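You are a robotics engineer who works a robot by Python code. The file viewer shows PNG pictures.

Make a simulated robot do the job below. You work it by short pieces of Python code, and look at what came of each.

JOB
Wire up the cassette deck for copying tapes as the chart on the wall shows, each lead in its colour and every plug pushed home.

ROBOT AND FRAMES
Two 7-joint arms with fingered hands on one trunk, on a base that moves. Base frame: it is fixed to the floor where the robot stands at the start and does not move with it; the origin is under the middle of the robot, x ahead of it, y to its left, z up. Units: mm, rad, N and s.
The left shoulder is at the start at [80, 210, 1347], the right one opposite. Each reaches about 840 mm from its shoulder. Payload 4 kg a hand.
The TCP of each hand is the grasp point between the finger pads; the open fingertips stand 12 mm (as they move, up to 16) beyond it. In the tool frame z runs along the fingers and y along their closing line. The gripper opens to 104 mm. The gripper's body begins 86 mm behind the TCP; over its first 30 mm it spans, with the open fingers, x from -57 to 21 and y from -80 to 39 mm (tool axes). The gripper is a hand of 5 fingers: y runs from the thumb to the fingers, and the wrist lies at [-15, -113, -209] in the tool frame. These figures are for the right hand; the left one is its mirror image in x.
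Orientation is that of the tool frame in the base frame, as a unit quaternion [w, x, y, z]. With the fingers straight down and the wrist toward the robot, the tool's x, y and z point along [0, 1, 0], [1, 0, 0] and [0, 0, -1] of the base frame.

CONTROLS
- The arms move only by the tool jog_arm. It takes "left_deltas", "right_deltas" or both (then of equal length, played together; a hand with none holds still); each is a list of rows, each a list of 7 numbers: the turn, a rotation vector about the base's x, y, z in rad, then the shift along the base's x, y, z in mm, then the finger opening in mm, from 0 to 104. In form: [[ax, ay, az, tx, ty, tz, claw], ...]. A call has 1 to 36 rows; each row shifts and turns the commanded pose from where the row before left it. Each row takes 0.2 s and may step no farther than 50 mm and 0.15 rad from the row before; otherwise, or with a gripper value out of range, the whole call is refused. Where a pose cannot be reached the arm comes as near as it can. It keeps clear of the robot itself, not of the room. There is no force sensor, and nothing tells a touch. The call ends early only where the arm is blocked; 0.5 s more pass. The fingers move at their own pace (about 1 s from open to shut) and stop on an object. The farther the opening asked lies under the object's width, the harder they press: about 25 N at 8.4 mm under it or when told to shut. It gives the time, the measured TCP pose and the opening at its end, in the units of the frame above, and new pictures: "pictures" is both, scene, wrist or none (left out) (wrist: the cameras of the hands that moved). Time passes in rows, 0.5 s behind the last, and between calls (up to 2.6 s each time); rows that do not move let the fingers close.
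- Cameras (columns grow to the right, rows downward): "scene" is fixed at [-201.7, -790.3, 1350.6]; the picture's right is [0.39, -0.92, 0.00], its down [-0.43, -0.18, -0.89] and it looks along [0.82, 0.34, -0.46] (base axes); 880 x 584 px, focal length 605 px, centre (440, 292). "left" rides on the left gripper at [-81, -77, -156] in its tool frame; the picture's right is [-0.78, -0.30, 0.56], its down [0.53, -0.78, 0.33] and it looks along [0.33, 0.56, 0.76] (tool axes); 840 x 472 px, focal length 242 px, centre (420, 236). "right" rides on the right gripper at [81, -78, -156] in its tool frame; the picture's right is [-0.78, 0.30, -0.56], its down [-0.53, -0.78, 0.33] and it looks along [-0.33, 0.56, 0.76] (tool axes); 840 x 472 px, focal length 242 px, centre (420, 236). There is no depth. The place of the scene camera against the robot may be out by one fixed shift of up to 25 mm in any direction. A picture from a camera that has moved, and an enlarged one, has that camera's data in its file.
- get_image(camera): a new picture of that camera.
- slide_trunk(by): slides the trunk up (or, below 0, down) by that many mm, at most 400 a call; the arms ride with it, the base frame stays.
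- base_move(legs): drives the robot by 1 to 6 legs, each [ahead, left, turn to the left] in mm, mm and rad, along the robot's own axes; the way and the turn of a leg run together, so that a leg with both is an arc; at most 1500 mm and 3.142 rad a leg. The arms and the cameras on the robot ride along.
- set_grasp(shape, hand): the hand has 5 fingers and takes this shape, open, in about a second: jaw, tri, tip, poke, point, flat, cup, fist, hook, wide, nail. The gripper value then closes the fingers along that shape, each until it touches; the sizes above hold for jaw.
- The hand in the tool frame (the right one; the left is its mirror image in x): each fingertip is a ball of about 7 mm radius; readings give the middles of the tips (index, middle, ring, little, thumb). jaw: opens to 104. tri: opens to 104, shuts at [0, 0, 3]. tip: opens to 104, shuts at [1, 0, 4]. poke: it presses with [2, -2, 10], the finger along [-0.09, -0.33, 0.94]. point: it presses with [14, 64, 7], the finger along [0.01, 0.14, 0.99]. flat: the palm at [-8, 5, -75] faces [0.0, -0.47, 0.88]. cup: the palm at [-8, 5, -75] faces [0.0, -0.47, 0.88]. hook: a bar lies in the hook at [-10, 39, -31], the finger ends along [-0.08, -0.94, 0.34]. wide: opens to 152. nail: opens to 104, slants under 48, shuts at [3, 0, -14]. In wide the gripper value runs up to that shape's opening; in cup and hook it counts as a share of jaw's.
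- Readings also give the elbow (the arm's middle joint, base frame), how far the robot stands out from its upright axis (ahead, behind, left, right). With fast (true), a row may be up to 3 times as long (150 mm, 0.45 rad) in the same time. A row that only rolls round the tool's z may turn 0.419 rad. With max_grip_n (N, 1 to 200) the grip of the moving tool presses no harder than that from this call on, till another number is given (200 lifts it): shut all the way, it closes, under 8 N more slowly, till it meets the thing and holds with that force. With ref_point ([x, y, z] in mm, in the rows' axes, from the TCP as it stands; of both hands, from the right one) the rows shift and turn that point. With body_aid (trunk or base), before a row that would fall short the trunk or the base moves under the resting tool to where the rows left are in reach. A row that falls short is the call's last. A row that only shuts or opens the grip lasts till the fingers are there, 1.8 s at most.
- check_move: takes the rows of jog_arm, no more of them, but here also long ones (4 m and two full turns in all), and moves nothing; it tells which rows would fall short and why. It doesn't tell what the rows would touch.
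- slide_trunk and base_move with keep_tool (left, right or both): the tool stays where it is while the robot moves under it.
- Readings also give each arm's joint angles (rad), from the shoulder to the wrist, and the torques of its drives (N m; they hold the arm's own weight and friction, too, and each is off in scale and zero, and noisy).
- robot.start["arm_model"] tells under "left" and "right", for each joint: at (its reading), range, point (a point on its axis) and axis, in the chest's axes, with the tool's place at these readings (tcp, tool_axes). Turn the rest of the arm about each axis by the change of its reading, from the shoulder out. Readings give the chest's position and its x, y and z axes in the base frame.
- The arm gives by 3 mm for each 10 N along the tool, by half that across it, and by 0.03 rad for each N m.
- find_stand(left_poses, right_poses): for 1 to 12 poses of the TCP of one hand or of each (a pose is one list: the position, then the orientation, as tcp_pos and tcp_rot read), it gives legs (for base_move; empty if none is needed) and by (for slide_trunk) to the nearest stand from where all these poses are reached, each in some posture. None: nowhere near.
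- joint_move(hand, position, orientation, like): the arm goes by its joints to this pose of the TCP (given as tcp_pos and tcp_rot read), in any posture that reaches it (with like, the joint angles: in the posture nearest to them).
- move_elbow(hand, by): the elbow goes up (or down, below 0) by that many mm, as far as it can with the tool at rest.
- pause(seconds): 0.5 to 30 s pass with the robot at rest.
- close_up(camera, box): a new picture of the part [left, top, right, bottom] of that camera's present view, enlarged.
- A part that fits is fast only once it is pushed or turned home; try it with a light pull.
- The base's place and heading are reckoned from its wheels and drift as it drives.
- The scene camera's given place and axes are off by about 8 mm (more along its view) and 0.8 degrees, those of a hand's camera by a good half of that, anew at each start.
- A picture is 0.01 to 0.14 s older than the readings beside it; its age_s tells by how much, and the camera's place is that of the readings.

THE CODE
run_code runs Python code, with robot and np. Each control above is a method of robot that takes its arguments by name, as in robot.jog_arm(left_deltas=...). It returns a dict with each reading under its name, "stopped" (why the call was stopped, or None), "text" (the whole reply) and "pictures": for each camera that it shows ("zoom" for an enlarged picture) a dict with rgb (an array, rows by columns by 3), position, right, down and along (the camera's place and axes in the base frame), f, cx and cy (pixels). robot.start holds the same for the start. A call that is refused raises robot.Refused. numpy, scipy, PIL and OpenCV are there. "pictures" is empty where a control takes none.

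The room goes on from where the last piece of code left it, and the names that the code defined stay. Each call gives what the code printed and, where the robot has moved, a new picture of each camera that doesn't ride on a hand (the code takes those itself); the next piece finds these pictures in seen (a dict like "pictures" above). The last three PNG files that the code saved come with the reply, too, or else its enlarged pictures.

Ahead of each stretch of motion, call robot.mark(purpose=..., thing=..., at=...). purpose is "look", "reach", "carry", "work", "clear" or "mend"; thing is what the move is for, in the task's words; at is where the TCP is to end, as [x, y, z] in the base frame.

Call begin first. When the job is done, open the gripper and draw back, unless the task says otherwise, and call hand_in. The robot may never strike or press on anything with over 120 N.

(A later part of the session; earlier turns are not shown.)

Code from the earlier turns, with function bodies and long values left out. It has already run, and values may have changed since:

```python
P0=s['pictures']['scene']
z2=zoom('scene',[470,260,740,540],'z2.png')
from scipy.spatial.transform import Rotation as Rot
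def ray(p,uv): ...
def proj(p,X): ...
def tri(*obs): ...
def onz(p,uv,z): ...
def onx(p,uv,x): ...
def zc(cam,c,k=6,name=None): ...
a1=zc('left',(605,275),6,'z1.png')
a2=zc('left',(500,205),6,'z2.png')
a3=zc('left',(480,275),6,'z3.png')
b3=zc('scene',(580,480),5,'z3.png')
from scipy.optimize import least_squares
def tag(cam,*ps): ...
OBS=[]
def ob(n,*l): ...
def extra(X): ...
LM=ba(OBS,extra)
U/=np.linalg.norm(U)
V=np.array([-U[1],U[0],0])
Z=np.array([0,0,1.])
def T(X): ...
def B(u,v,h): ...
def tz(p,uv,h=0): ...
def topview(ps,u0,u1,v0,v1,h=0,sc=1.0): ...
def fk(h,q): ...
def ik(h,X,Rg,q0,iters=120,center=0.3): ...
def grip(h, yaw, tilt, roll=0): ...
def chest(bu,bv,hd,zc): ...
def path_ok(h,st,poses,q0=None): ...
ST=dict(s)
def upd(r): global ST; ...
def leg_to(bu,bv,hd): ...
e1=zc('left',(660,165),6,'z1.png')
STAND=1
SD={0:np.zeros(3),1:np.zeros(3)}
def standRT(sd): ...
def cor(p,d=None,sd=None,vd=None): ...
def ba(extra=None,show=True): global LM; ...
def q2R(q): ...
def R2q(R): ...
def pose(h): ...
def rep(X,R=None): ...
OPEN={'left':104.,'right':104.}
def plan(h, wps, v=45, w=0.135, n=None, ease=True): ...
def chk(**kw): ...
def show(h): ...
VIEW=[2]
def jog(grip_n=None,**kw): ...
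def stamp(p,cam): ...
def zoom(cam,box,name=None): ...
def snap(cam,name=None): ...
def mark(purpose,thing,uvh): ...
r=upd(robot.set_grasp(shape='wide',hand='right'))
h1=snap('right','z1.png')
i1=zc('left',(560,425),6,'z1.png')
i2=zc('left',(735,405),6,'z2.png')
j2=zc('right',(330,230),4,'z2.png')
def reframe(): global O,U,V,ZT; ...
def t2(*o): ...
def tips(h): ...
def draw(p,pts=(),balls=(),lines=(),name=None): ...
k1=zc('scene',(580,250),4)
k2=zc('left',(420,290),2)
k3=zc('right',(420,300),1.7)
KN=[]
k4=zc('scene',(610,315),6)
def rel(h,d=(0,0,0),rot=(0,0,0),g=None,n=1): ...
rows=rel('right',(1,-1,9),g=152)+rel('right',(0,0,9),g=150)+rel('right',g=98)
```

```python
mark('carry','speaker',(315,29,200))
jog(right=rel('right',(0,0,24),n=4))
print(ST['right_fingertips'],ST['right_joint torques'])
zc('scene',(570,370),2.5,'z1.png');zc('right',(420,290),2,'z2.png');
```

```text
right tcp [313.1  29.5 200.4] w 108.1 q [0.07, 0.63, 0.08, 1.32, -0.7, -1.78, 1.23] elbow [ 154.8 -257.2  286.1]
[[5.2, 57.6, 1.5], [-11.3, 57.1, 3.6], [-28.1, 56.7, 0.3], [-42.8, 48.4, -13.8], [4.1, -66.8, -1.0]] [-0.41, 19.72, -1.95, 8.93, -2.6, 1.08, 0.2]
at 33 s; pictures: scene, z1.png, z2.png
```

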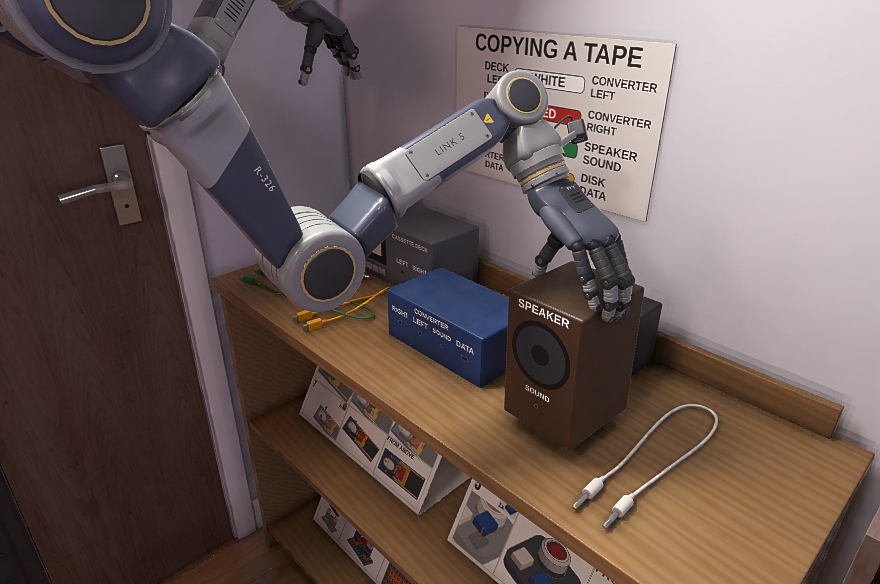

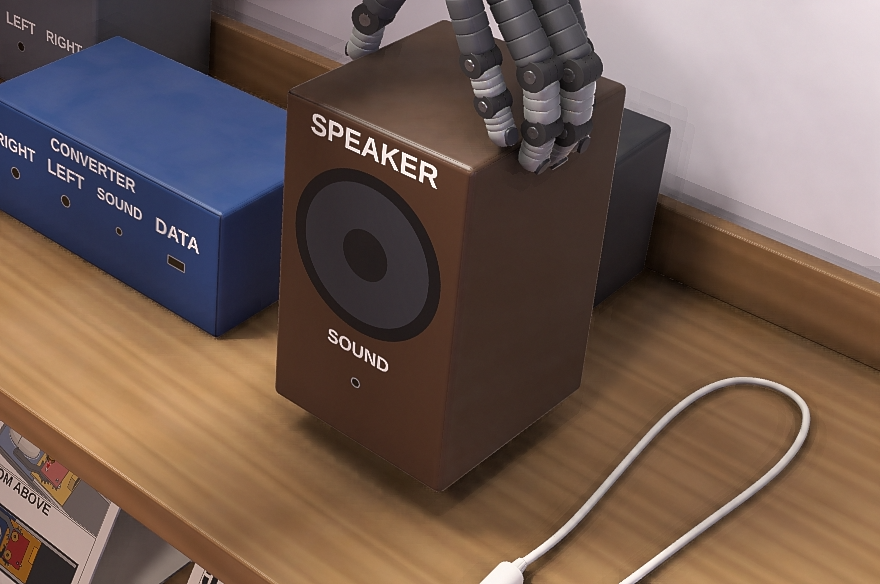

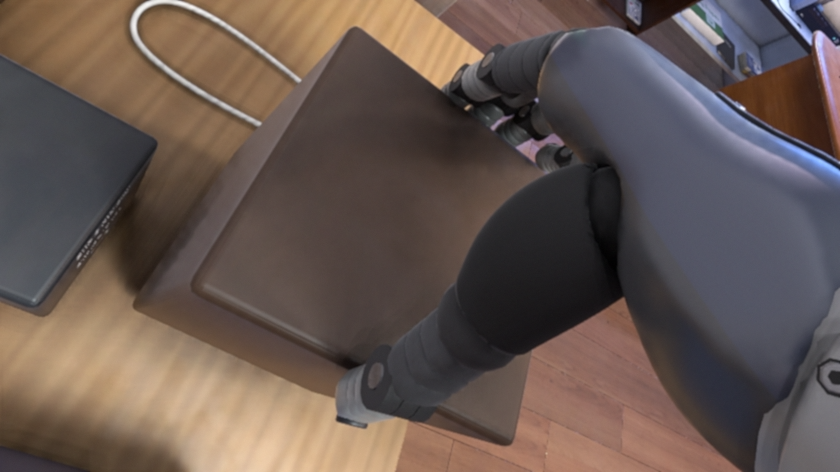

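```python
m1=zc('scene',(570,370),2.5);m2=zc('right',(420,290),2);m3=snap('right','z2.png')
def fitrigid(model,obs,X0,R0=np.eye(3)):
    # model in table axes about X0 (table coords); obs: (pic,index,uv)
    M=np.array([U,V,Z]).T
    def pts(x): return B(*x[:3])+(M@Rot.from_rotvec(x[3:]).as_matrix()@R0@np.array(model).T).T
    def res(x):
        P=pts(x);r=[]
        for p,i,uv in obs: q=cor(p);r+=list((proj(q,P[i])-uv)/q['f']*np.linalg.norm(P[i]-q['position']))
        return r
    so=least_squares(res,[*X0,0,0,0],x_scale=[1,1,1,.02,.02,.02]);return so.x,pts(so.x),np.abs(so.fun).max()
SPK=[(a*55.3,b*62.8,c) for c in (1,188) for a,b in ((-1,-1),(1,-1),(1,1),(-1,1))]
x,P,e=fitrigid(SPK,[(z2,4,(237,97)),(z2,5,(393,165)),(z2,6,(513,91)),(z2,7,(361,33)),(z2,0,(222,340)),(z2,1,(360,422)),(z2,2,(471,334))],(311,25,0));print('before',x[:3],np.degrees(x[3:]),e)
x,P,e=fitrigid(SPK,[(m1,4,(289,89)),(m1,5,(473,172)),(m1,6,(625,85)),(m1,0,(276,388)),(m1,1,(441,490)),(m1,2,(581,385)),(m2,6,(355,27)),(m2,7,(195,290)),(m2,3,(133,306)),(m2,4,(510,443))],(311,25,20));print('now',x[:3],np.degrees(x[3:]),e,[T(p)[2].round(1) for p in P[:4]])
print('cab',t2((h1,(463,150)),(seen['scene']|{'cam':'scene'},(868,545))))
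for h in (100,150,200): print(h,tz(h1,(463,150),h),tz(h1,(323,25),h))
print('table right',tz(h1,(453,208)),tz(h1,(301,97)),'white',tz(j2,(270,33),5),tz(j2,(420,105),5),tz(b3,(682,400),7))
```

```text
before [310.3  28.9  -1.4] [ 0.  -0.4 -0.2] 1.6741673550787115
now [314.8  29.7  23. ] [ 0.4 -1.3 -2. ] 2.327391830093345 [np.float64(22.2), np.float64(24.7), np.float64(25.7), np.float64(23.2)]
cab (array([671.5, -31.5, 115.5]), [2.7, 2.7])
100 [700.9 -38.8 100. ] [695.5 297.7 100. ]
150 [619.8 -13.3 150. ] [615.3 265.5 150. ]
200 [538.7  12.2 200. ] [535.1 233.2 200. ]
table right [ 642.9 -116.3    0. ] [625.  276.3   0. ] white [458.3 190.5   5. ] [468.8 128.3   5. ] [456.6 -39.6   7. ]
at 33 s; pictures: z2.png
```

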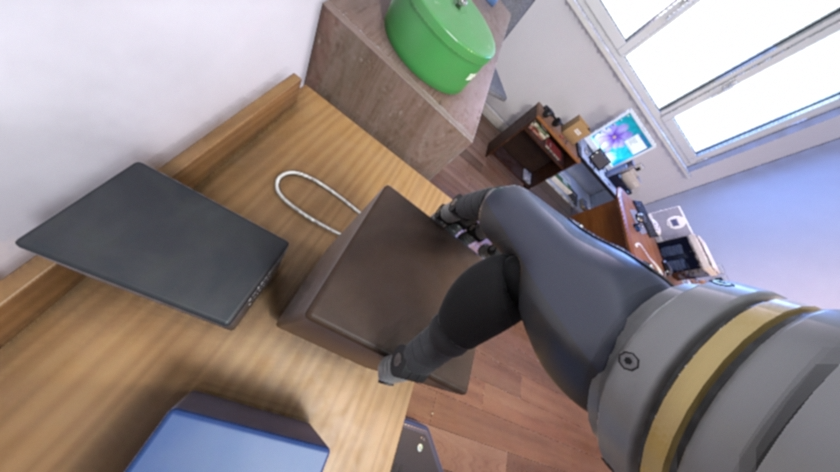

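```python
X,R=pose('right');t=T(X)
Rl=Rot.from_rotvec(np.radians(1.0)*V).as_matrix()@R
tgt=t+[236,-12,-24]
mark('carry','speaker',tgt)
rows=plan('right',[(t+[40,-2,6],None,None,.7),(t+[200,-10,6],Rl,None),(t+[236,-12,-6],None,None,.6),(tgt,None,None,.25)],v=32)
print(len(rows))
jog(right=rows)
print(ST['right_fingertips'],ST['right_joint torques'])
m1=zc('scene',(740,450),2.2,'z1.png');m2=zc('right',(420,290),2,'z2.png');
```

```text
13
right tcp [552.5  19.2 193.2] w 100.3 q [0.54, 0.91, 0.2, 0.83, -0.62, -1.34, 0.91] elbow [ 258.2 -219.6  340.3]
[[5.7, 56.0, 4.1], [-11.1, 56.1, 3.7], [-28.6, 56.0, 1.0], [-42.9, 53.4, -18.0], [-1.2, -63.3, 0.8]] [-1.27, 1.71, 0.46, -3.39, 0.25, -1.07, -0.43]
at 36 s; pictures: scene, z1.png, z2.png
```

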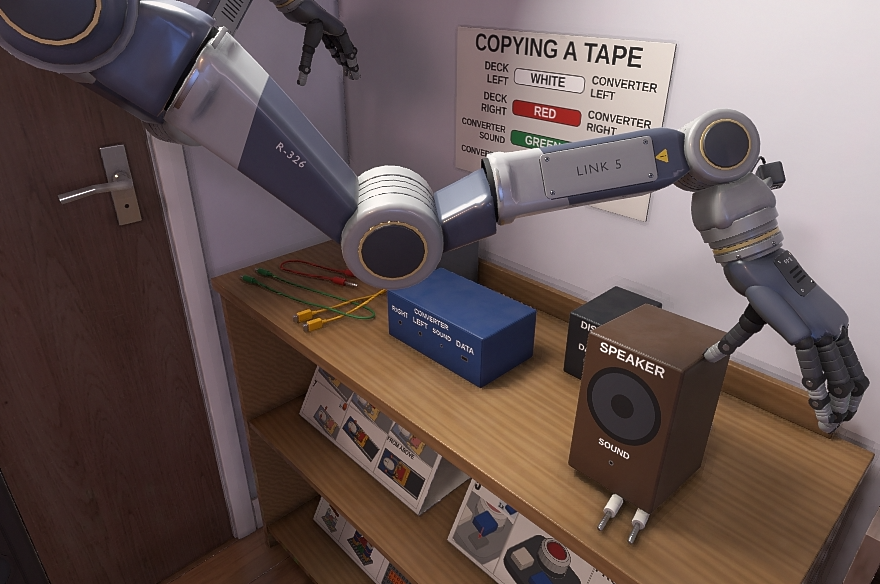

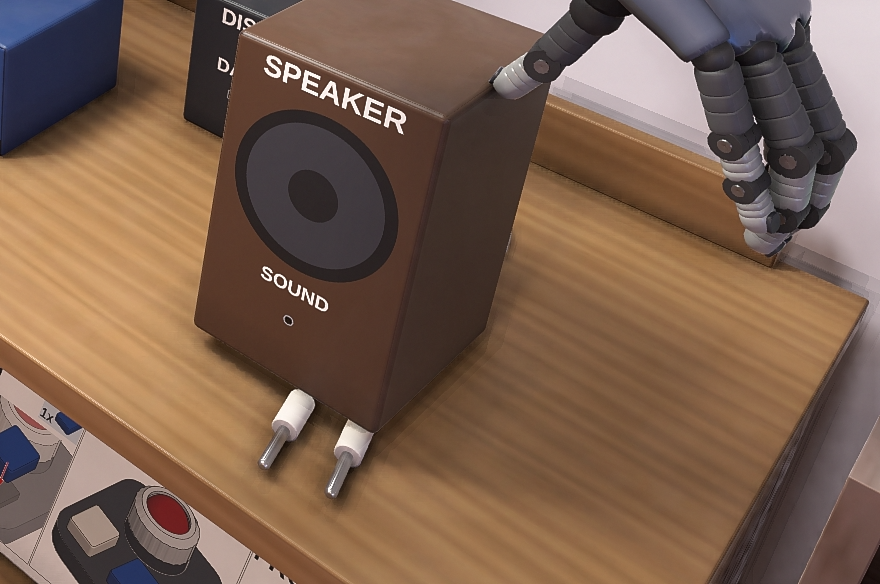

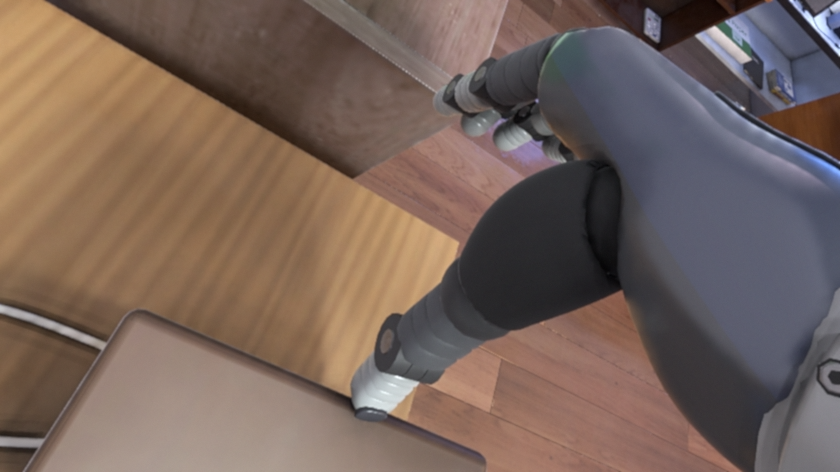

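```python
mark('mend','speaker',(380,-90,290))
X,R=pose('right');t=T(X)
rows=rel('right',(0,0,25))+plan('right',[(t+[0,0,55],None,None),((380,-90,285),grip('right',25,10),None),((200,-130,260),grip('right',50,20),None)])
print(len(rows))
jog(right=rows)
mark('reach','green lead',(200,-130,210))
r=upd(robot.slide_trunk(by=-50))
r=upd(robot.set_grasp(shape='tip',hand='right'));OPEN['right']=104.;VIEW[0]+=1
show('right');show('left');print(ST['right_fingertips'])
n1=zc('scene',(640,430),2.2,'z1.png');n2=snap('right','z2.png')
c=proj(cor(P0),pose('right')[0]);n3=zc('scene',c+[0,-40],3.5);draw(n3,balls=tips('right'),name='z3.png');
```

```text
14
right tcp [ 197.2 -131.9  265. ] w 98.1 q [0.18, -0.17, 0.06, 2.44, -0.04, -1.53, 0.58] elbow [ 135.8 -485.8  250.2]
right tcp [ 196.8 -130.8  216.6] w 102.3 q [0.19, -0.17, 0.04, 2.44, -0.05, -1.54, 0.57] elbow [ 134.7 -483.6  198.8]
left tcp [-327.8  117.   330.7] w 103.7 q [0.13, 0.98, 0.05, 1.41, 0.06, -1.76, -0.14] elbow [-303.8 -186.2  305.3]
[[1.5, 58.0, 2.7], [-8.9, -2.4, -44.3], [-25.1, -7.4, -51.3], [-37.0, -10.7, -56.5], [-0.3, -59.3, 2.6]]
at 42 s; pictures: scene, z1.png, z2.png, z3.png
```

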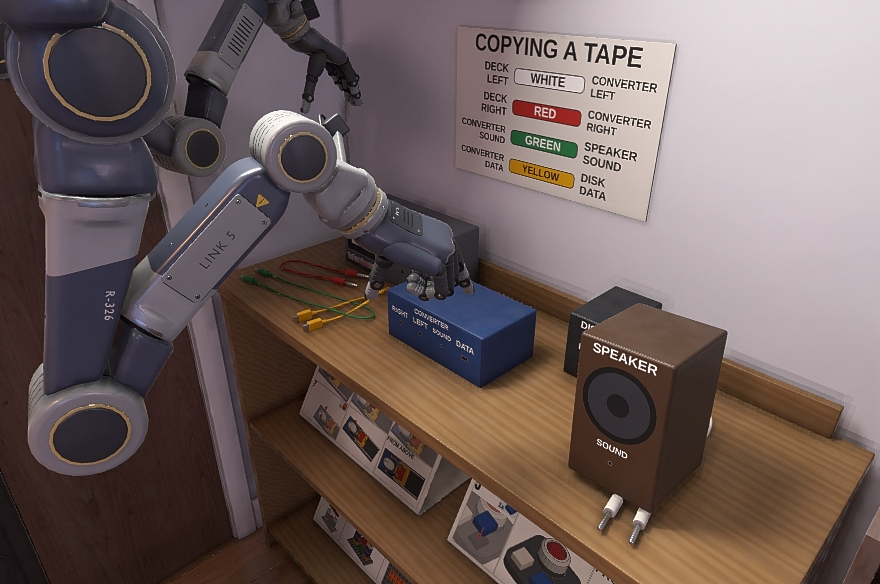

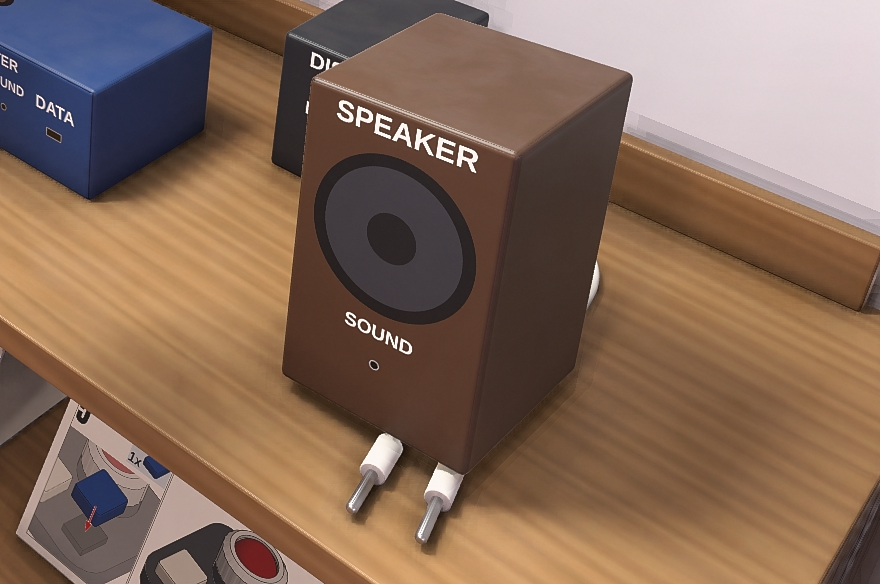

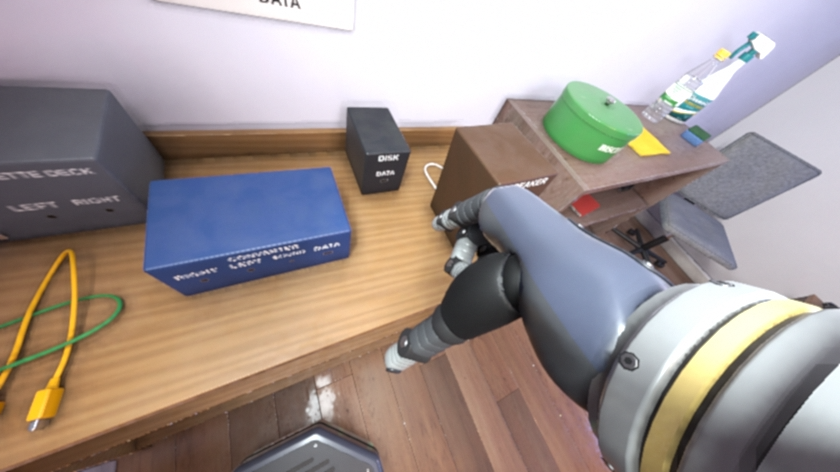

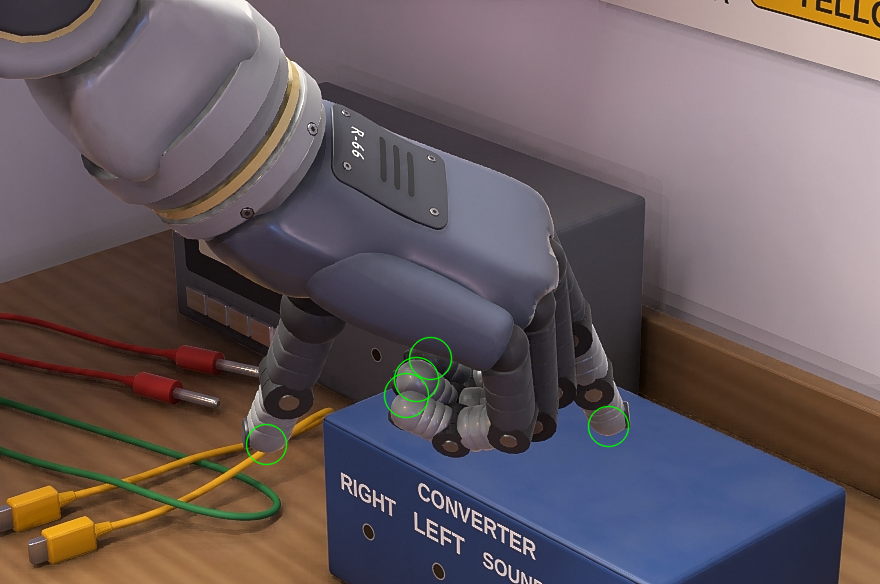

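```python
o1=zc('right',(260,260),4,'z1.png');o2=zc('right',(385,165),6,'z2.png');o3=zc('right',(85,205),5,'z3.png')
for z,ks in ((o1,['cR','cL','cS','cD']),(o3,['dL','dR','deckK'])):
    print([(k,proj(cor(z),LM[k])) for k in ks])
```

```text
[('cR', array([187.5, 311.3])), ('cL', array([373.3, 270.2])), ('cS', array([537.7, 234.5])), ('cD', array([683.4, 202.6]))]
[('dL', array([238.3, 285. ])), ('dR', array([529.5, 253.5])), ('deckK', array([452.8,  69.1]))]
at 42 s; pictures: z1.png, z2.png, z3.png
```

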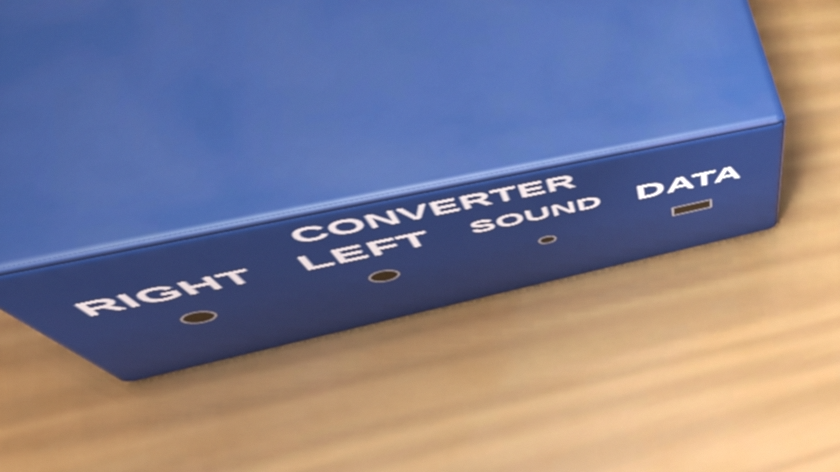

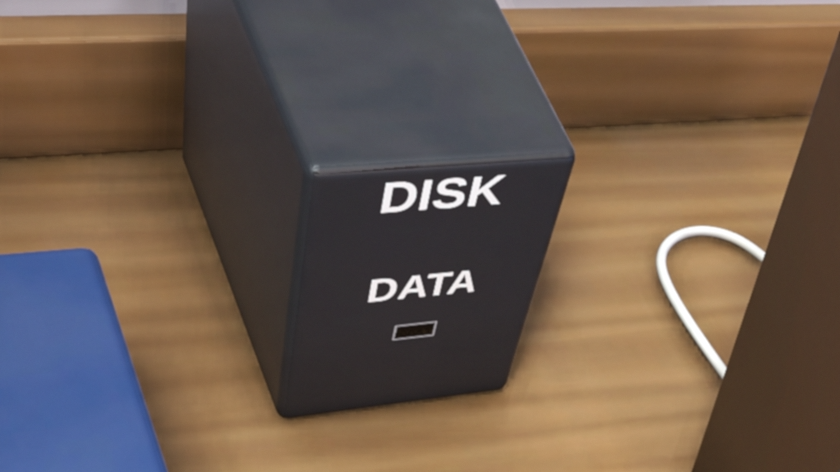

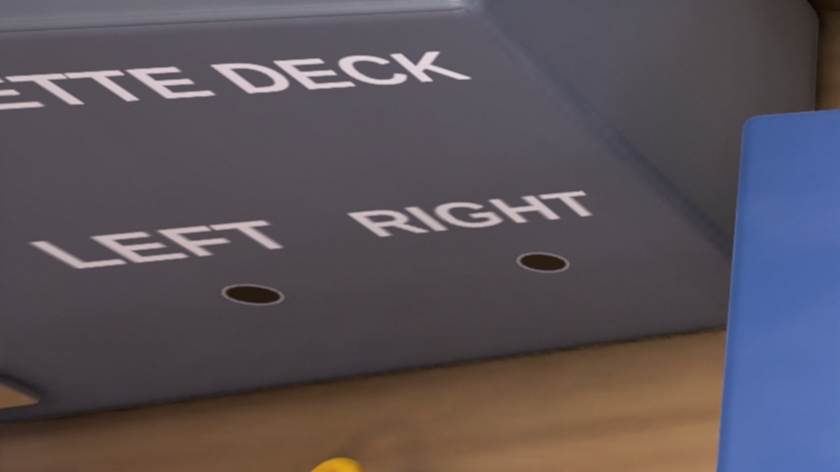

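```python
tp=tips('right')
o4=zc('scene',proj(cor(P0),(tp[0]+tp[4])/2),6,'z1.png');o5=zc('right',(425,290),2.5,'z2.png');o6=zc('left',(700,200),3,'z3.png')
print(proj(cor(o4),tp),proj(cor(o5),tp))
```

```text
[[732.5 276.8]
 [428.4 159.3]
 [403.5 195.4]
 [386.5 222.7]
 [146.6 307.5]] [[438.1  71.6]
 [512.3 198. ]
 [572.  238.6]
 [617.4 267.9]
 [327.  405. ]]
at 42 s; pictures: z1.png, z2.png, z3.png
```

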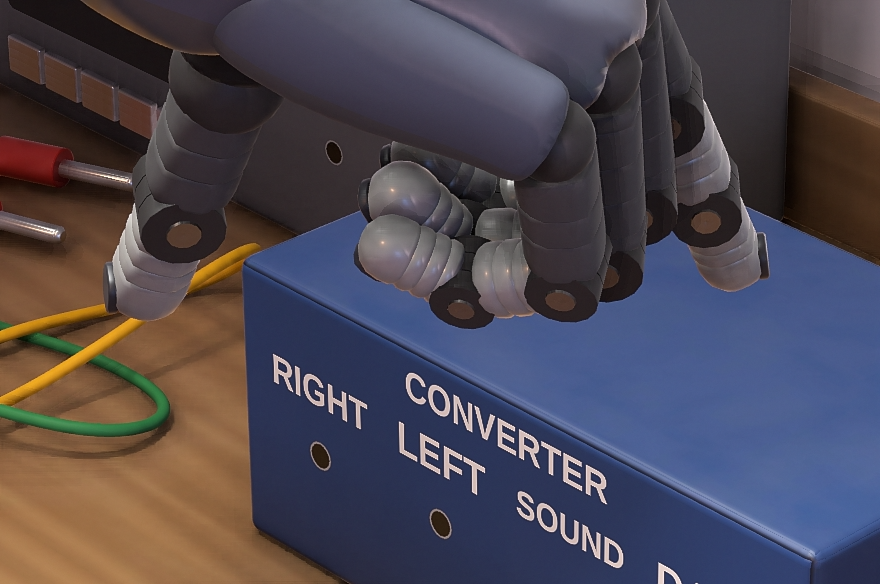

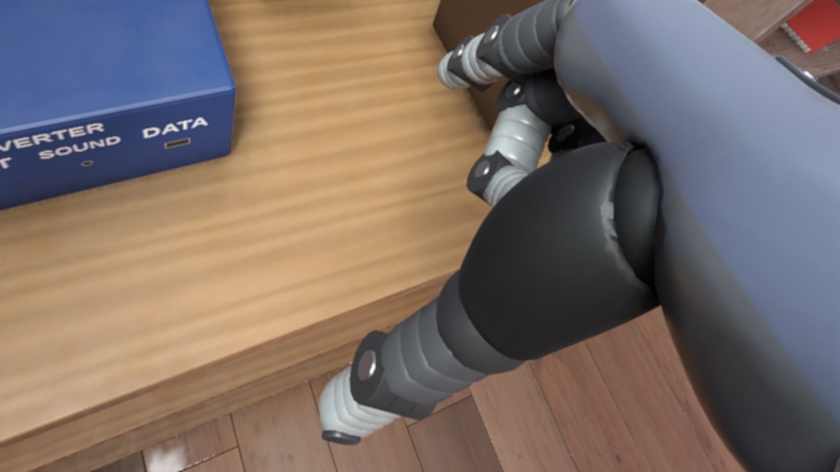

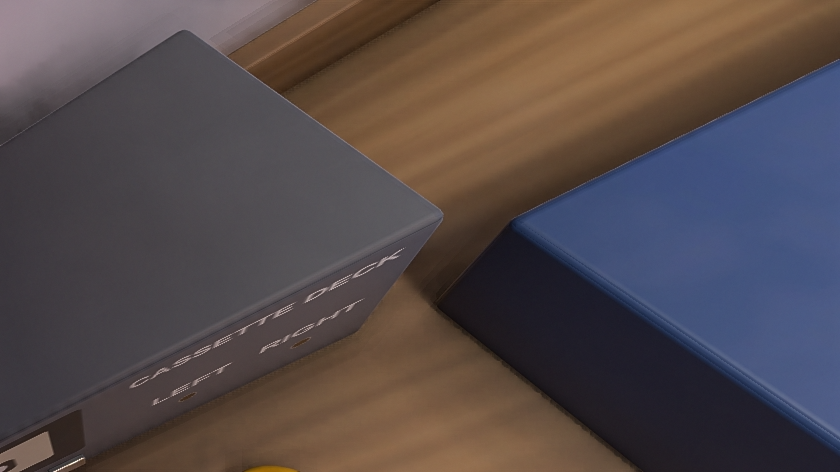

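```python
ob('cR',(o1,(198.5,317.5)),(o4,(320,456.5)));ob('cL',(o1,(384,276)),(o4,(440.5,524)));ob('cS',(o1,(547,240)));ob('cD',(o1,(691.5,208)))
ob('dL',(o3,(253,294.5)),(o6,(187.5,396.5)),(o4,(334,152.5)));ob('dR',(o3,(543,262.5)),(o6,(300.5,343)));ob('deckK',(o3,(471,80)),(o6,(401,259)))
ob('kD',(o2,(414.5,330.5)),(e1,(436,367)));ob('kK',(o2,(501,205)),(e1,(604,172)))
OBS[:]=[o for o in OBS if o[0] not in ('chT','tableFL','chK')]
def extra(X):
    r=[(X[k][2]-X['cR'][2])/0.2 for k in ('cL','cS','cD','dL','dR','sS','kD')]+[(X['reelL'][2]-X['reelR'][2])/.5]
    r+=[(X[k][2]-X['red1tip'][2])/1.0 for k in ('red2tip','wh1tip','wh2tip')]
    return r
ba(extra);reframe()
for p in (o4,o5,k1,k2,k3):
    pass
def ptips(p,h,ft):
    return ft
tp=tips('right');print(proj(cor(o4),tp),proj(cor(o5),tp));show('right')
```

```text
scene [ -2.1  -0.6 -16.2] [-0.03, 0.42, -0.2] sd [2.9 2.1 2.8]
left [2.3 3.  4. ] [0.15, 0.25, -0.21] sd [1.8 1.4 2. ]
right [-0.9  1.7 -4. ] [0.02, -0.14, 0.34] sd [1.4 1.2 2.1]
stands {0: ([0.0, 0.0], 0.0), 1: ([-1.7, -4.9], -0.59)}
views {'left0': (0.6, 0.12), 'left1': (0.3, 0.06), 'left3': (0.3, 0.08), 'left9': (0.5, 0.11), 'right0': (0.4, 0.02), 'right1': (0.1, 0.08), 'right9': (0.4, 0.09)}
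cD [149.7  -2.3  37.5] [0.1, 0.1, 0.1, 0.1] sdz 2.4
cL [50.  -2.2 37.4] [0.1, 0.1, 0.1, 0.1, 0.2, 0.2] sdz 2.4
cR [ 0.4 -2.4 37.5] [0.1, 0.1, 0.1, 0.1, 0.1, 0.3] sdz 2.4
cS [99.8 -2.3 37.5] [0.1, 0.1, 0.1, 0.0] sdz 2.4
chA [182.7 287.  228.9] [0.1, 0.1] sdz 2.2
chD [ 60.6 290.4 348.4] [0.2, 0.1] sdz 2.2
chO [ 60.4 294.3 242. ] [0.2, 0.1] sdz 2.3
convTFL [-32.6  -0.5  85.3] [0.3, 0.0, 0.4] sdz 2.3
dL [-145.3  128.4   37.4] [0.1, 0.2, 0.1, 0.3, 0.3, 0.2, 0.2, 0.4, 0.2] sdz 2.4
dR [-95.5 128.3  37.5] [0.3, 0.2, 0.1, 0.1, 0.1, 0.1, 0.1] sdz 2.4
deckK [-72.6 128.  101.4] [0.3, 0.1, 0.6, 0.9, 0.4, 0.4, 0.9] sdz 2.3
gr1tip [-423.8  -43.1    2.6] [0.3, 0.2, 0.2, 0.0] sdz 2.5
gr2tip [-414.2  -81.8    2.4] [0.1, 0.2, 0.1, 0.1] sdz 2.5
kD [284.1 126.3  37.5] [0.1, 0.0] sdz 2.4
kK [303.8 127.   88.8] [0.1, 0.1] sdz 2.5
red1tip [-224.5  107.1    5.2] [0.5, 0.3, 0.1, 0.1, 0.1] sdz 2.4
red2tip [-211.    64.9    4.9] [0.6, 0.4, 0.4, 0.1, 0.2] sdz 2.4
reelL [-281.3  128.5   72.1] [0.2, 0.1, 0.5, 0.2] sdz 2.3
reelR [-239.2  128.7   72.2] [0.1, 0.1, 0.2, 0.1] sdz 2.3
sS [312.  -40.9  37.4] [0.2, 0.1, 0.1] sdz 2.4
spk [312.1 -40.3 115.2] [0.1, 0.2, 0.3] sdz 2.3
wh1tip [418.9 -96.6   5.1] [0.1, 0.1, 0.1] sdz 2.5
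wh2tip [458.7 -95.1   4.9] [0.1, 0.2, 0.2] sdz 2.5
ZT 804.3431658454581
[[745.5 261.9]
 [443.3 143.4]
 [418.9 178.9]
 [402.3 205.8]
 [161.3 292. ]] [[445.   65.5]
 [522.1 188.1]
 [581.6 228.2]
 [627.1 257.2]
 [337.8 394.8]]
right tcp [ 197.5 -127.9  219.2] w 102.3 q [0.19, -0.17, 0.04, 2.44, -0.05, -1.54, 0.57] elbow [ 134.  -481.3  201.4]
at 42 s; pictures: none, as the robot has not moved
```

```python
def pl(p,uvs,h):
    P=[tz(p,uv,h) for uv in uvs];d=P[0]-P[-1]
    print([x.round(1).tolist() for x in P],'len',[round(float(np.linalg.norm(x-P[0])),1) for x in P],'yaw',round(float(np.degrees(np.arctan2(-d[0],d[1]))),1));return P
pl(i1,[(307,432),(345,405),(425,353),(455,331)],5.3);print('dia',np.linalg.norm(tz(i1,(329,383),5.3)-tz(i1,(361,431),5.3)))
pl(a3,[(225,322),(259,310),(333,286),(359,277)],5.3);print('dia',np.linalg.norm(tz(a3,(253,295),5.3)-tz(a3,(265,327),5.3)))
pl(i1,[(198,267),(234,241),(305,190),(335,169)],5.3)
pl(a2,[(705,206),(609,256),(528,294),(498,309)],7.6);print('dia',np.linalg.norm(tz(a2,(598,236),7.6)-tz(a2,(618,274),7.6)))
pl(a2,[(636,100),(547,156),(474,196),(446,214)],7.6)
print('ye')
for uvs in ([(316,338),(314,296),(307,192),(305,155)],[(525,347),(521,303),(511,192),(505,153)]): pl(a1,uvs,9)
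for uvs in ([(370,422),(335,372),(225,222),(192,167)],[(634,400),(593,347),(470,192),(428,133)]): pl(i2,uvs,12)
for k in ('gr1tip','gr2tip','red1tip','red2tip'): print(T(LM[k]))
```

```text
[[-414.4, -79.1, 5.3], [-401.6, -75.7, 5.3], [-375.6, -69.7, 5.3], [-365.7, -67.0, 5.3]] len [0.0, 13.3, 40.0, 50.2] yaw 104.0
dia 10.885598961692892
[[-414.6, -79.2, 5.3], [-401.9, -76.0, 5.3], [-375.2, -70.1, 5.3], [-366.2, -67.9, 5.3]] len [0.0, 13.1, 40.4, 49.7] yaw 103.2
dia 11.681253795961917
[[-424.2, -40.4, 5.3], [-411.1, -37.2, 5.3], [-385.9, -30.9, 5.3], [-375.5, -28.5, 5.3]] len [0.0, 13.5, 39.5, 50.2] yaw 103.8
[[-211.2, 66.9, 7.6], [-239.2, 57.5, 7.6], [-263.7, 50.6, 7.6], [-273.2, 47.7, 7.6]] len [0.0, 29.5, 55.0, 64.9] yaw -72.8
dia 14.859562765789352
[[-224.7, 109.4, 7.6], [-252.8, 97.8, 7.6], [-276.5, 90.1, 7.6], [-285.9, 86.0, 7.6]] len [0.0, 30.3, 55.3, 65.5] yaw -69.1
ye
[[-181.4, -98.3, 9.0], [-180.0, -88.2, 9.0], [-176.6, -62.2, 9.0], [-175.3, -52.6, 9.0]] len [0.0, 10.3, 36.5, 46.1] yaw 172.4
[[-142.1, -102.6, 9.0], [-140.6, -92.7, 9.0], [-136.9, -66.7, 9.0], [-136.0, -57.2, 9.0]] len [0.0, 10.1, 36.3, 45.8] yaw 172.3
[[-180.8, -97.7, 12.0], [-180.0, -89.4, 12.0], [-178.3, -62.6, 12.0], [-176.4, -52.5, 12.0]] len [0.0, 8.4, 35.2, 45.4] yaw 174.5
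[[-141.5, -102.4, 12.0], [-140.6, -94.0, 12.0], [-138.4, -67.7, 12.0], [-136.9, -57.2, 12.0]] len [0.0, 8.5, 34.9, 45.5] yaw 174.2
[-424.2  -40.4    5.1]
[-414.6  -79.2    4.9]
[-224.9  109.6    7.7]
[-211.3   67.5    7.4]
at 42 s; pictures: none, as the robot has not moved
```

```python
PC={'right':np.array([.5,0,3.5]),'left':np.array([-.5,0,3.5])}
def dirv(yaw): a=np.radians(yaw);return np.array([-np.sin(a),np.cos(a),0])
def tcp_for(h,C,R): return T(B(*C)-R@PC[h])
def pinch(h):
    X,R=pose(h);return T(X+R@PC[h])
Rg=grip('right',103.5,32)
C=np.array([-414.6,-79.2,7])-28.5*dirv(103.5);print(C)
rows=plan('right',[((-100,-100,150),grip('right',85,28),60),(tcp_for('right',C+[25,0,60],Rg),Rg,30),(tcp_for('right',C+[0,0,25],Rg),Rg,28,.6)])
rowsL=plan('left',[((-385,120,385),None,None)],n=6);rowsL+=[[0]*6+[104.]]*(len(rows)-6)
print(len(rows));chk(right=rows,left=rowsL)
c,Rc=chest(-60,-495,0,1297)
q=np.array(ST['right_joint angles'])
for X,R in [((-100,-100,150),grip('right',85,28)),(tcp_for('right',C,Rg),Rg)]:
    q,e,m,P=ik('right',Rc.T@(B(*X)-c),Rc.T@R,q,center=0.05);print(q.round(2).tolist(),e,[T(Rc@P[i]+c) for i in (3,5)])
```

```text
[-386.9  -72.5    7. ]
17
every row is in reach
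left fingertips at the last pose, as now bent (base frame): [[881.0, -116.0, 1187.0], [888.0, -100.0, 1186.0], [896.0, -85.0, 1190.0], [899.0, -70.0, 1209.0], [775.0, -65.0, 1187.0]]
right fingertips at the last pose, as now bent (base frame): [[711.0, -19.0, 837.0], [646.0, -43.0, 871.0], [639.0, -59.0, 868.0], [634.0, -71.0, 866.0], [596.0, -2.0, 836.0]]
[-0.16, -0.02, -0.48, 1.98, -0.14, -1.19, 0.89] 0.0001301757880588142 [array([ 161.6, -438.7,  193.5]), array([   1.1, -222.8,  327.7])]
[-0.75, 0.74, -0.7, 0.58, 0.01, -0.47, 1.42] 0.0003389204226040104 [array([  27.2, -268.4,  262.3]), array([-238. , -153.6,  179.3])]
at 42 s; pictures: scene
```

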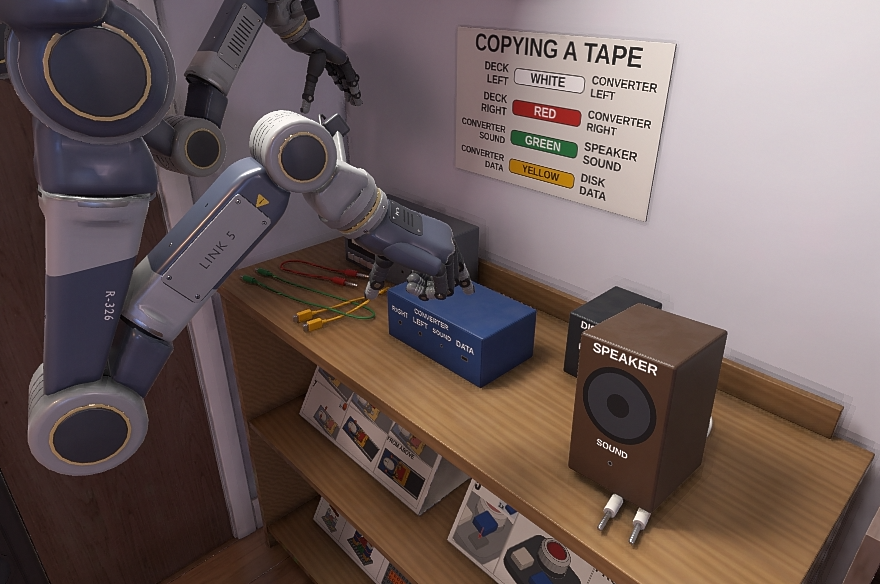

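```python
mark('reach','green lead',tcp_for('right',C,Rg))
jog(right=rows,left=rowsL)
print(ST['right_fingertips'],pinch('right'))
def at(cam,X,k=6,name=None):
    p=snap(cam);return zc(cam,proj(cor(p),X),k,name)
q1=at('right',B(*C)+12*Z,3.5);draw(q1,pts=[LM['gr1tip'],LM['gr2tip'],B(*C)],balls=tips('right')[[0,4]],name='z1.png')
q2=at('scene',B(*C)+12*Z,6);draw(q2,pts=[LM['gr1tip'],LM['gr2tip']],balls=tips('right')[[0,4]],name='z2.png')
q3=snap('left','z3.png')
```

```text
right tcp [-385.6  -72.8   34. ] w 28.1 q [-0.74, 0.7, -0.58, 0.72, -0.01, -0.57, 1.32] elbow [  32.3 -274.4  251.9]
left tcp [-384.8  119.2  386.1] w 103.7 q [0.24, 1.15, 0.08, 1.31, 0.1, -1.84, -0.24] elbow [-335.8 -164.3  353.8]
[[0.1, 20.8, 4.0], [-9.6, -3.3, -46.8], [-25.5, -8.0, -55.0], [-37.6, -7.6, -62.5], [0.5, -22.6, 3.0]] [-387.8  -73.3   31.3]
at 46 s; pictures: scene, z1.png, z2.png, z3.png
```

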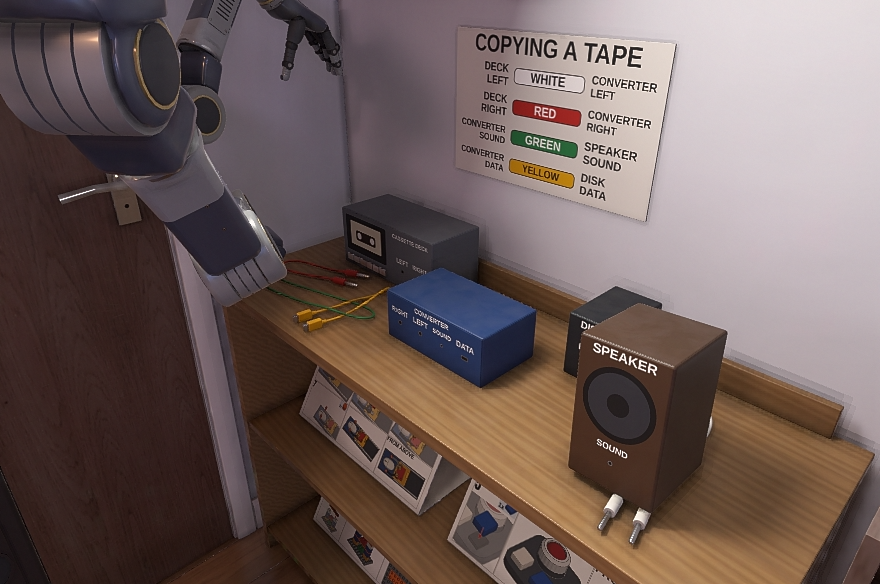

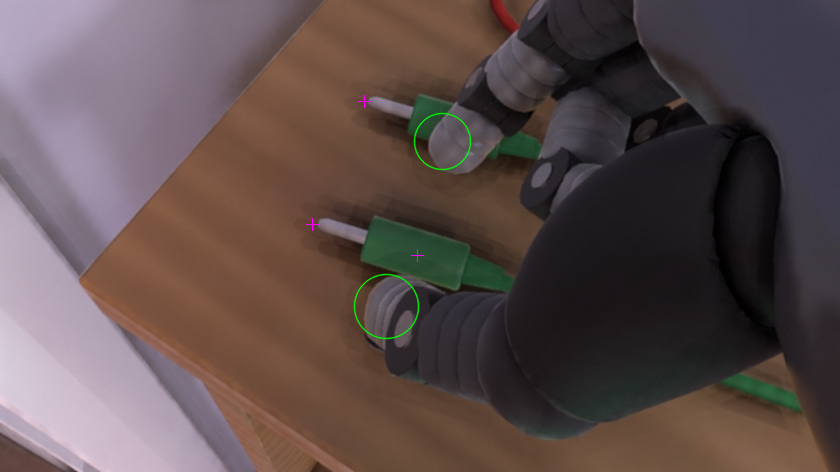

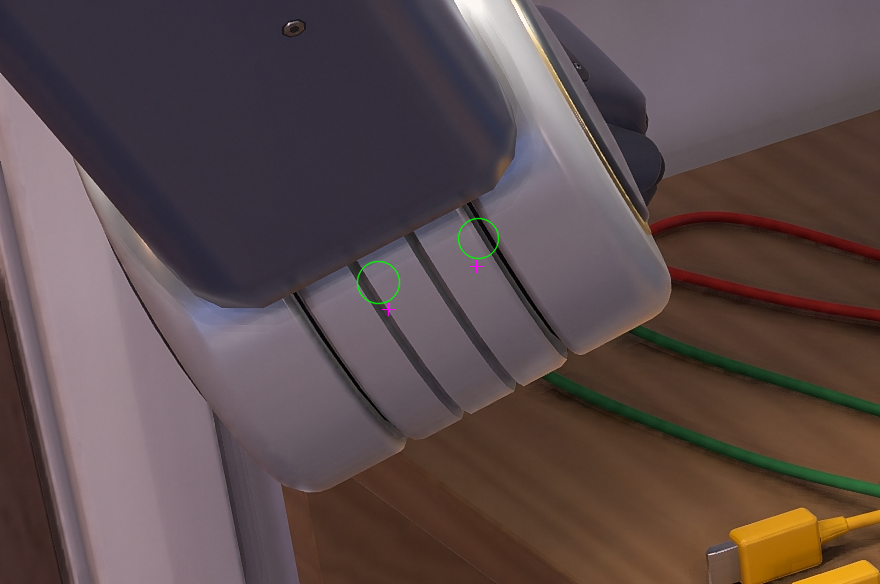

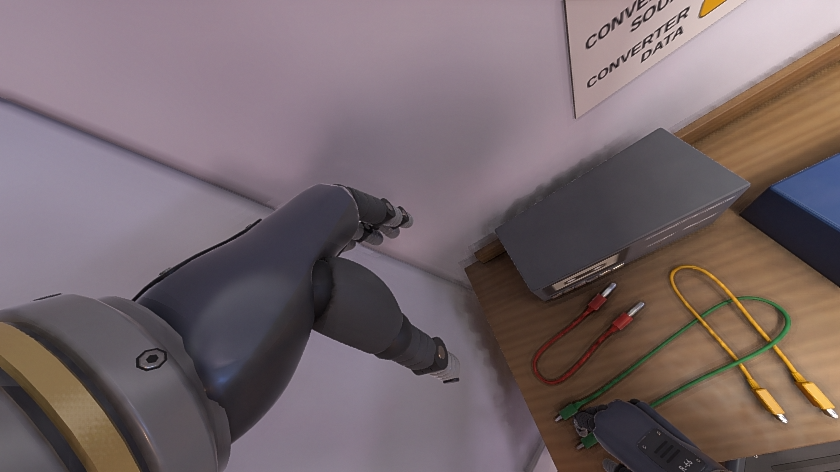

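```python
ob('gr1tip',(q1,(369,102)));ob('gr2tip',(q1,(319,224)))
print(ST['right_joint torques'])
d=C+[0,0,-.5]-pinch('right');print(d)
jog(right=rel('right',d*.5)+rel('right',d*.32)+rel('right',d*.18))
print(ST['right_joint torques'],ST['right_fingertips'],pinch('right'))
q1=at('right',B(*C),5,'z1.png');q3=at('left',B(*C),6,'z2.png')
```

```text
[-0.3, 13.51, 1.35, 5.2, -0.35, 0.76, -0.01]
[  0.9   0.8 -24.8]
right tcp [-384.5  -71.2    8.6] w 28.1 q [-0.78, 0.71, -0.57, 0.6, -0.04, -0.47, 1.36] elbow [  24.1 -277.3  252. ]
[-0.74, 13.97, 1.34, 4.56, -0.41, 0.79, 0.03] [[0.1, 20.8, 4.0], [-9.6, -3.3, -46.8], [-25.5, -8.0, -55.0], [-37.6, -7.6, -62.5], [0.5, -22.6, 3.0]] [-386.7  -71.7    5.9]
at 47 s; pictures: scene, z1.png, z2.png
```

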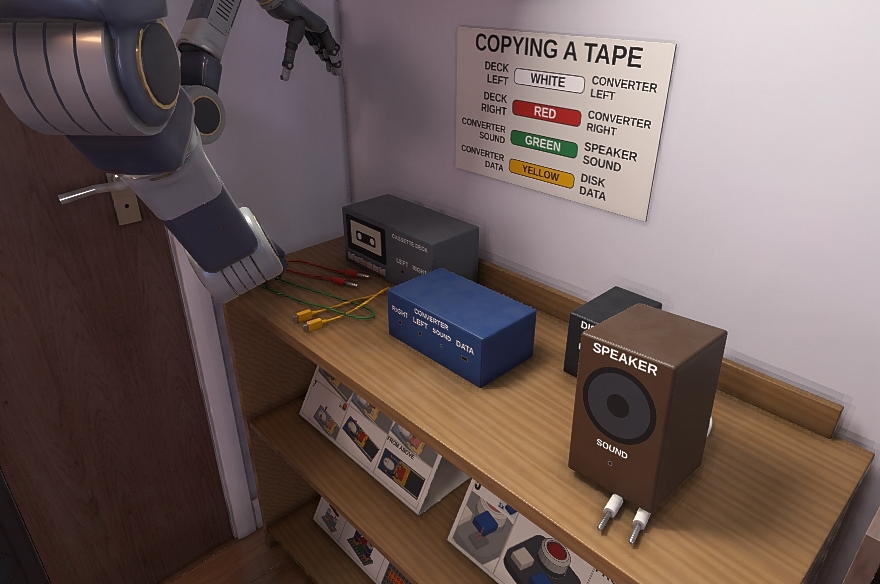

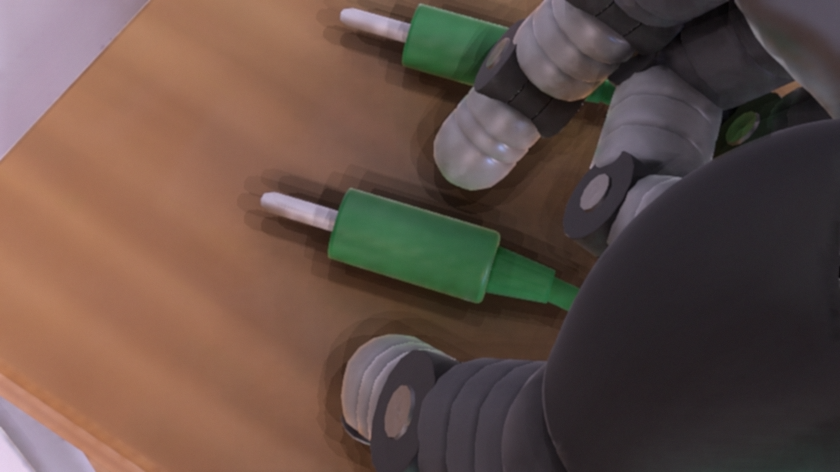

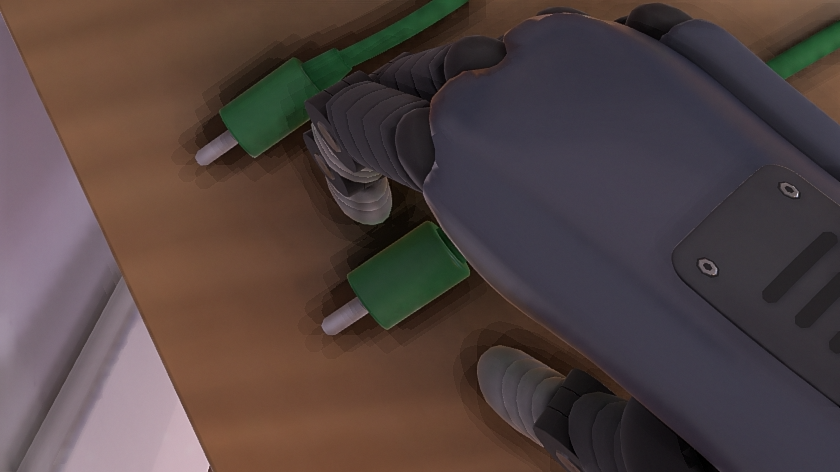

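```python
print('tip',t2((q1,(262,201)),(q3,(324,329))))
print('front',t2((q1,(339,223)),(q3,(368,301))))
print('g1tip',t2((q1,(341,15)),(q3,(196,161))))
print('index',t2((q1,(474,151)),(q3,(362,191))))
print('thumb',t2((q1,(388,382)),(q3,(513,379))))
print([T(x) for x in tips('right')[[0,4]]])
ob('gr2tip',(q1,(262,201)),(q3,(324,329)));ob('gr1tip',(q1,(341,15)),(q3,(196,161)))
q4=at('left',LM['red2tip'],4,'z1.png');print([(k,proj(cor(q4),LM[k])) for k in ('red1tip','red2tip','dL','dR','reelL','reelR')])
```

```text
tip (array([-414.9,  -78.7,    0.8]), [1.0, 1.0])
front (array([-401.4,  -75.5,    1.6]), [0.9, 0.9])
g1tip (array([-425. ,  -39.7,    1.4]), [1.2, 1.2])
index (array([-388.4,  -53.9,    6.4]), [0.9, 0.9])
thumb (array([-379.2,  -94.6,    4.4]), [0.2, 0.2])
[array([-391.6,  -51.5,    5.3]), array([-381.1,  -93.6,    6.2])]
[('red1tip', array([306.5, 157.8])), ('red2tip', array([419.9, 235.9])), ('dL', array([485. ,  -1.1])), ('dR', array([634.4, -70.9])), ('reelL', array([132. , 145.6])), ('reelR', array([237.6,  94.8]))]
at 47 s; pictures: z1.png
```

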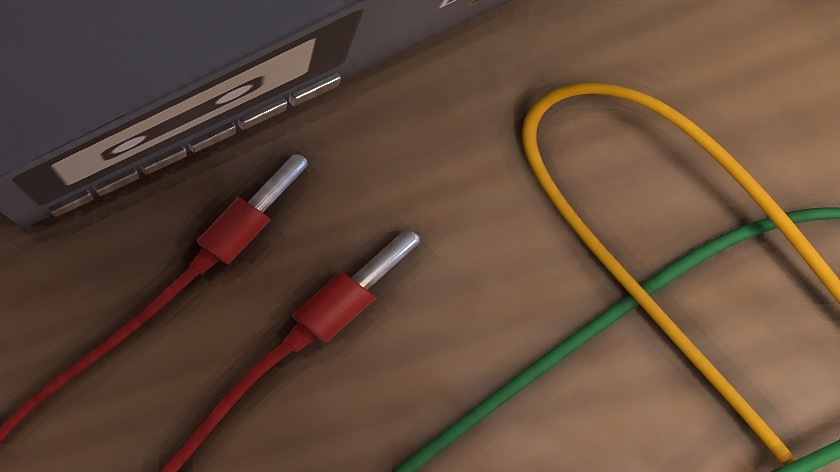

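```python
ob('red1tip',(q4,(305,158)));ob('red2tip',(q4,(417,235)));ob('reelL',(q4,(129.5,144.5)));ob('reelR',(q4,(234,94.5)))
jog(right=rel('right',2.5*dirv(103.5)+[0,0,-3.3])+rel('right',g=0))
print(ST['right_joint torques'],ST['right_fingertips'],pinch('right'))
q1=at('right',B(*C),5,'z1.png');q3=at('left',B(*C),6,'z2.png')
```

```text
right tcp [-387.2  -72.1    8.8] w 0.2 q [-0.79, 0.73, -0.57, 0.57, -0.04, -0.46, 1.36] elbow [  20.4 -278.1  256.5]
[-0.21, 11.4, 0.57, 3.02, -0.24, 0.06, -0.19] [[0.8, 9.9, 5.0], [-9.6, -3.3, -46.8], [-25.5, -8.0, -55.0], [-37.6, -7.6, -62.5], [3.0, -11.8, 3.8]] [-389.4  -72.6    6.1]
at 48 s; pictures: scene, z1.png, z2.png
```

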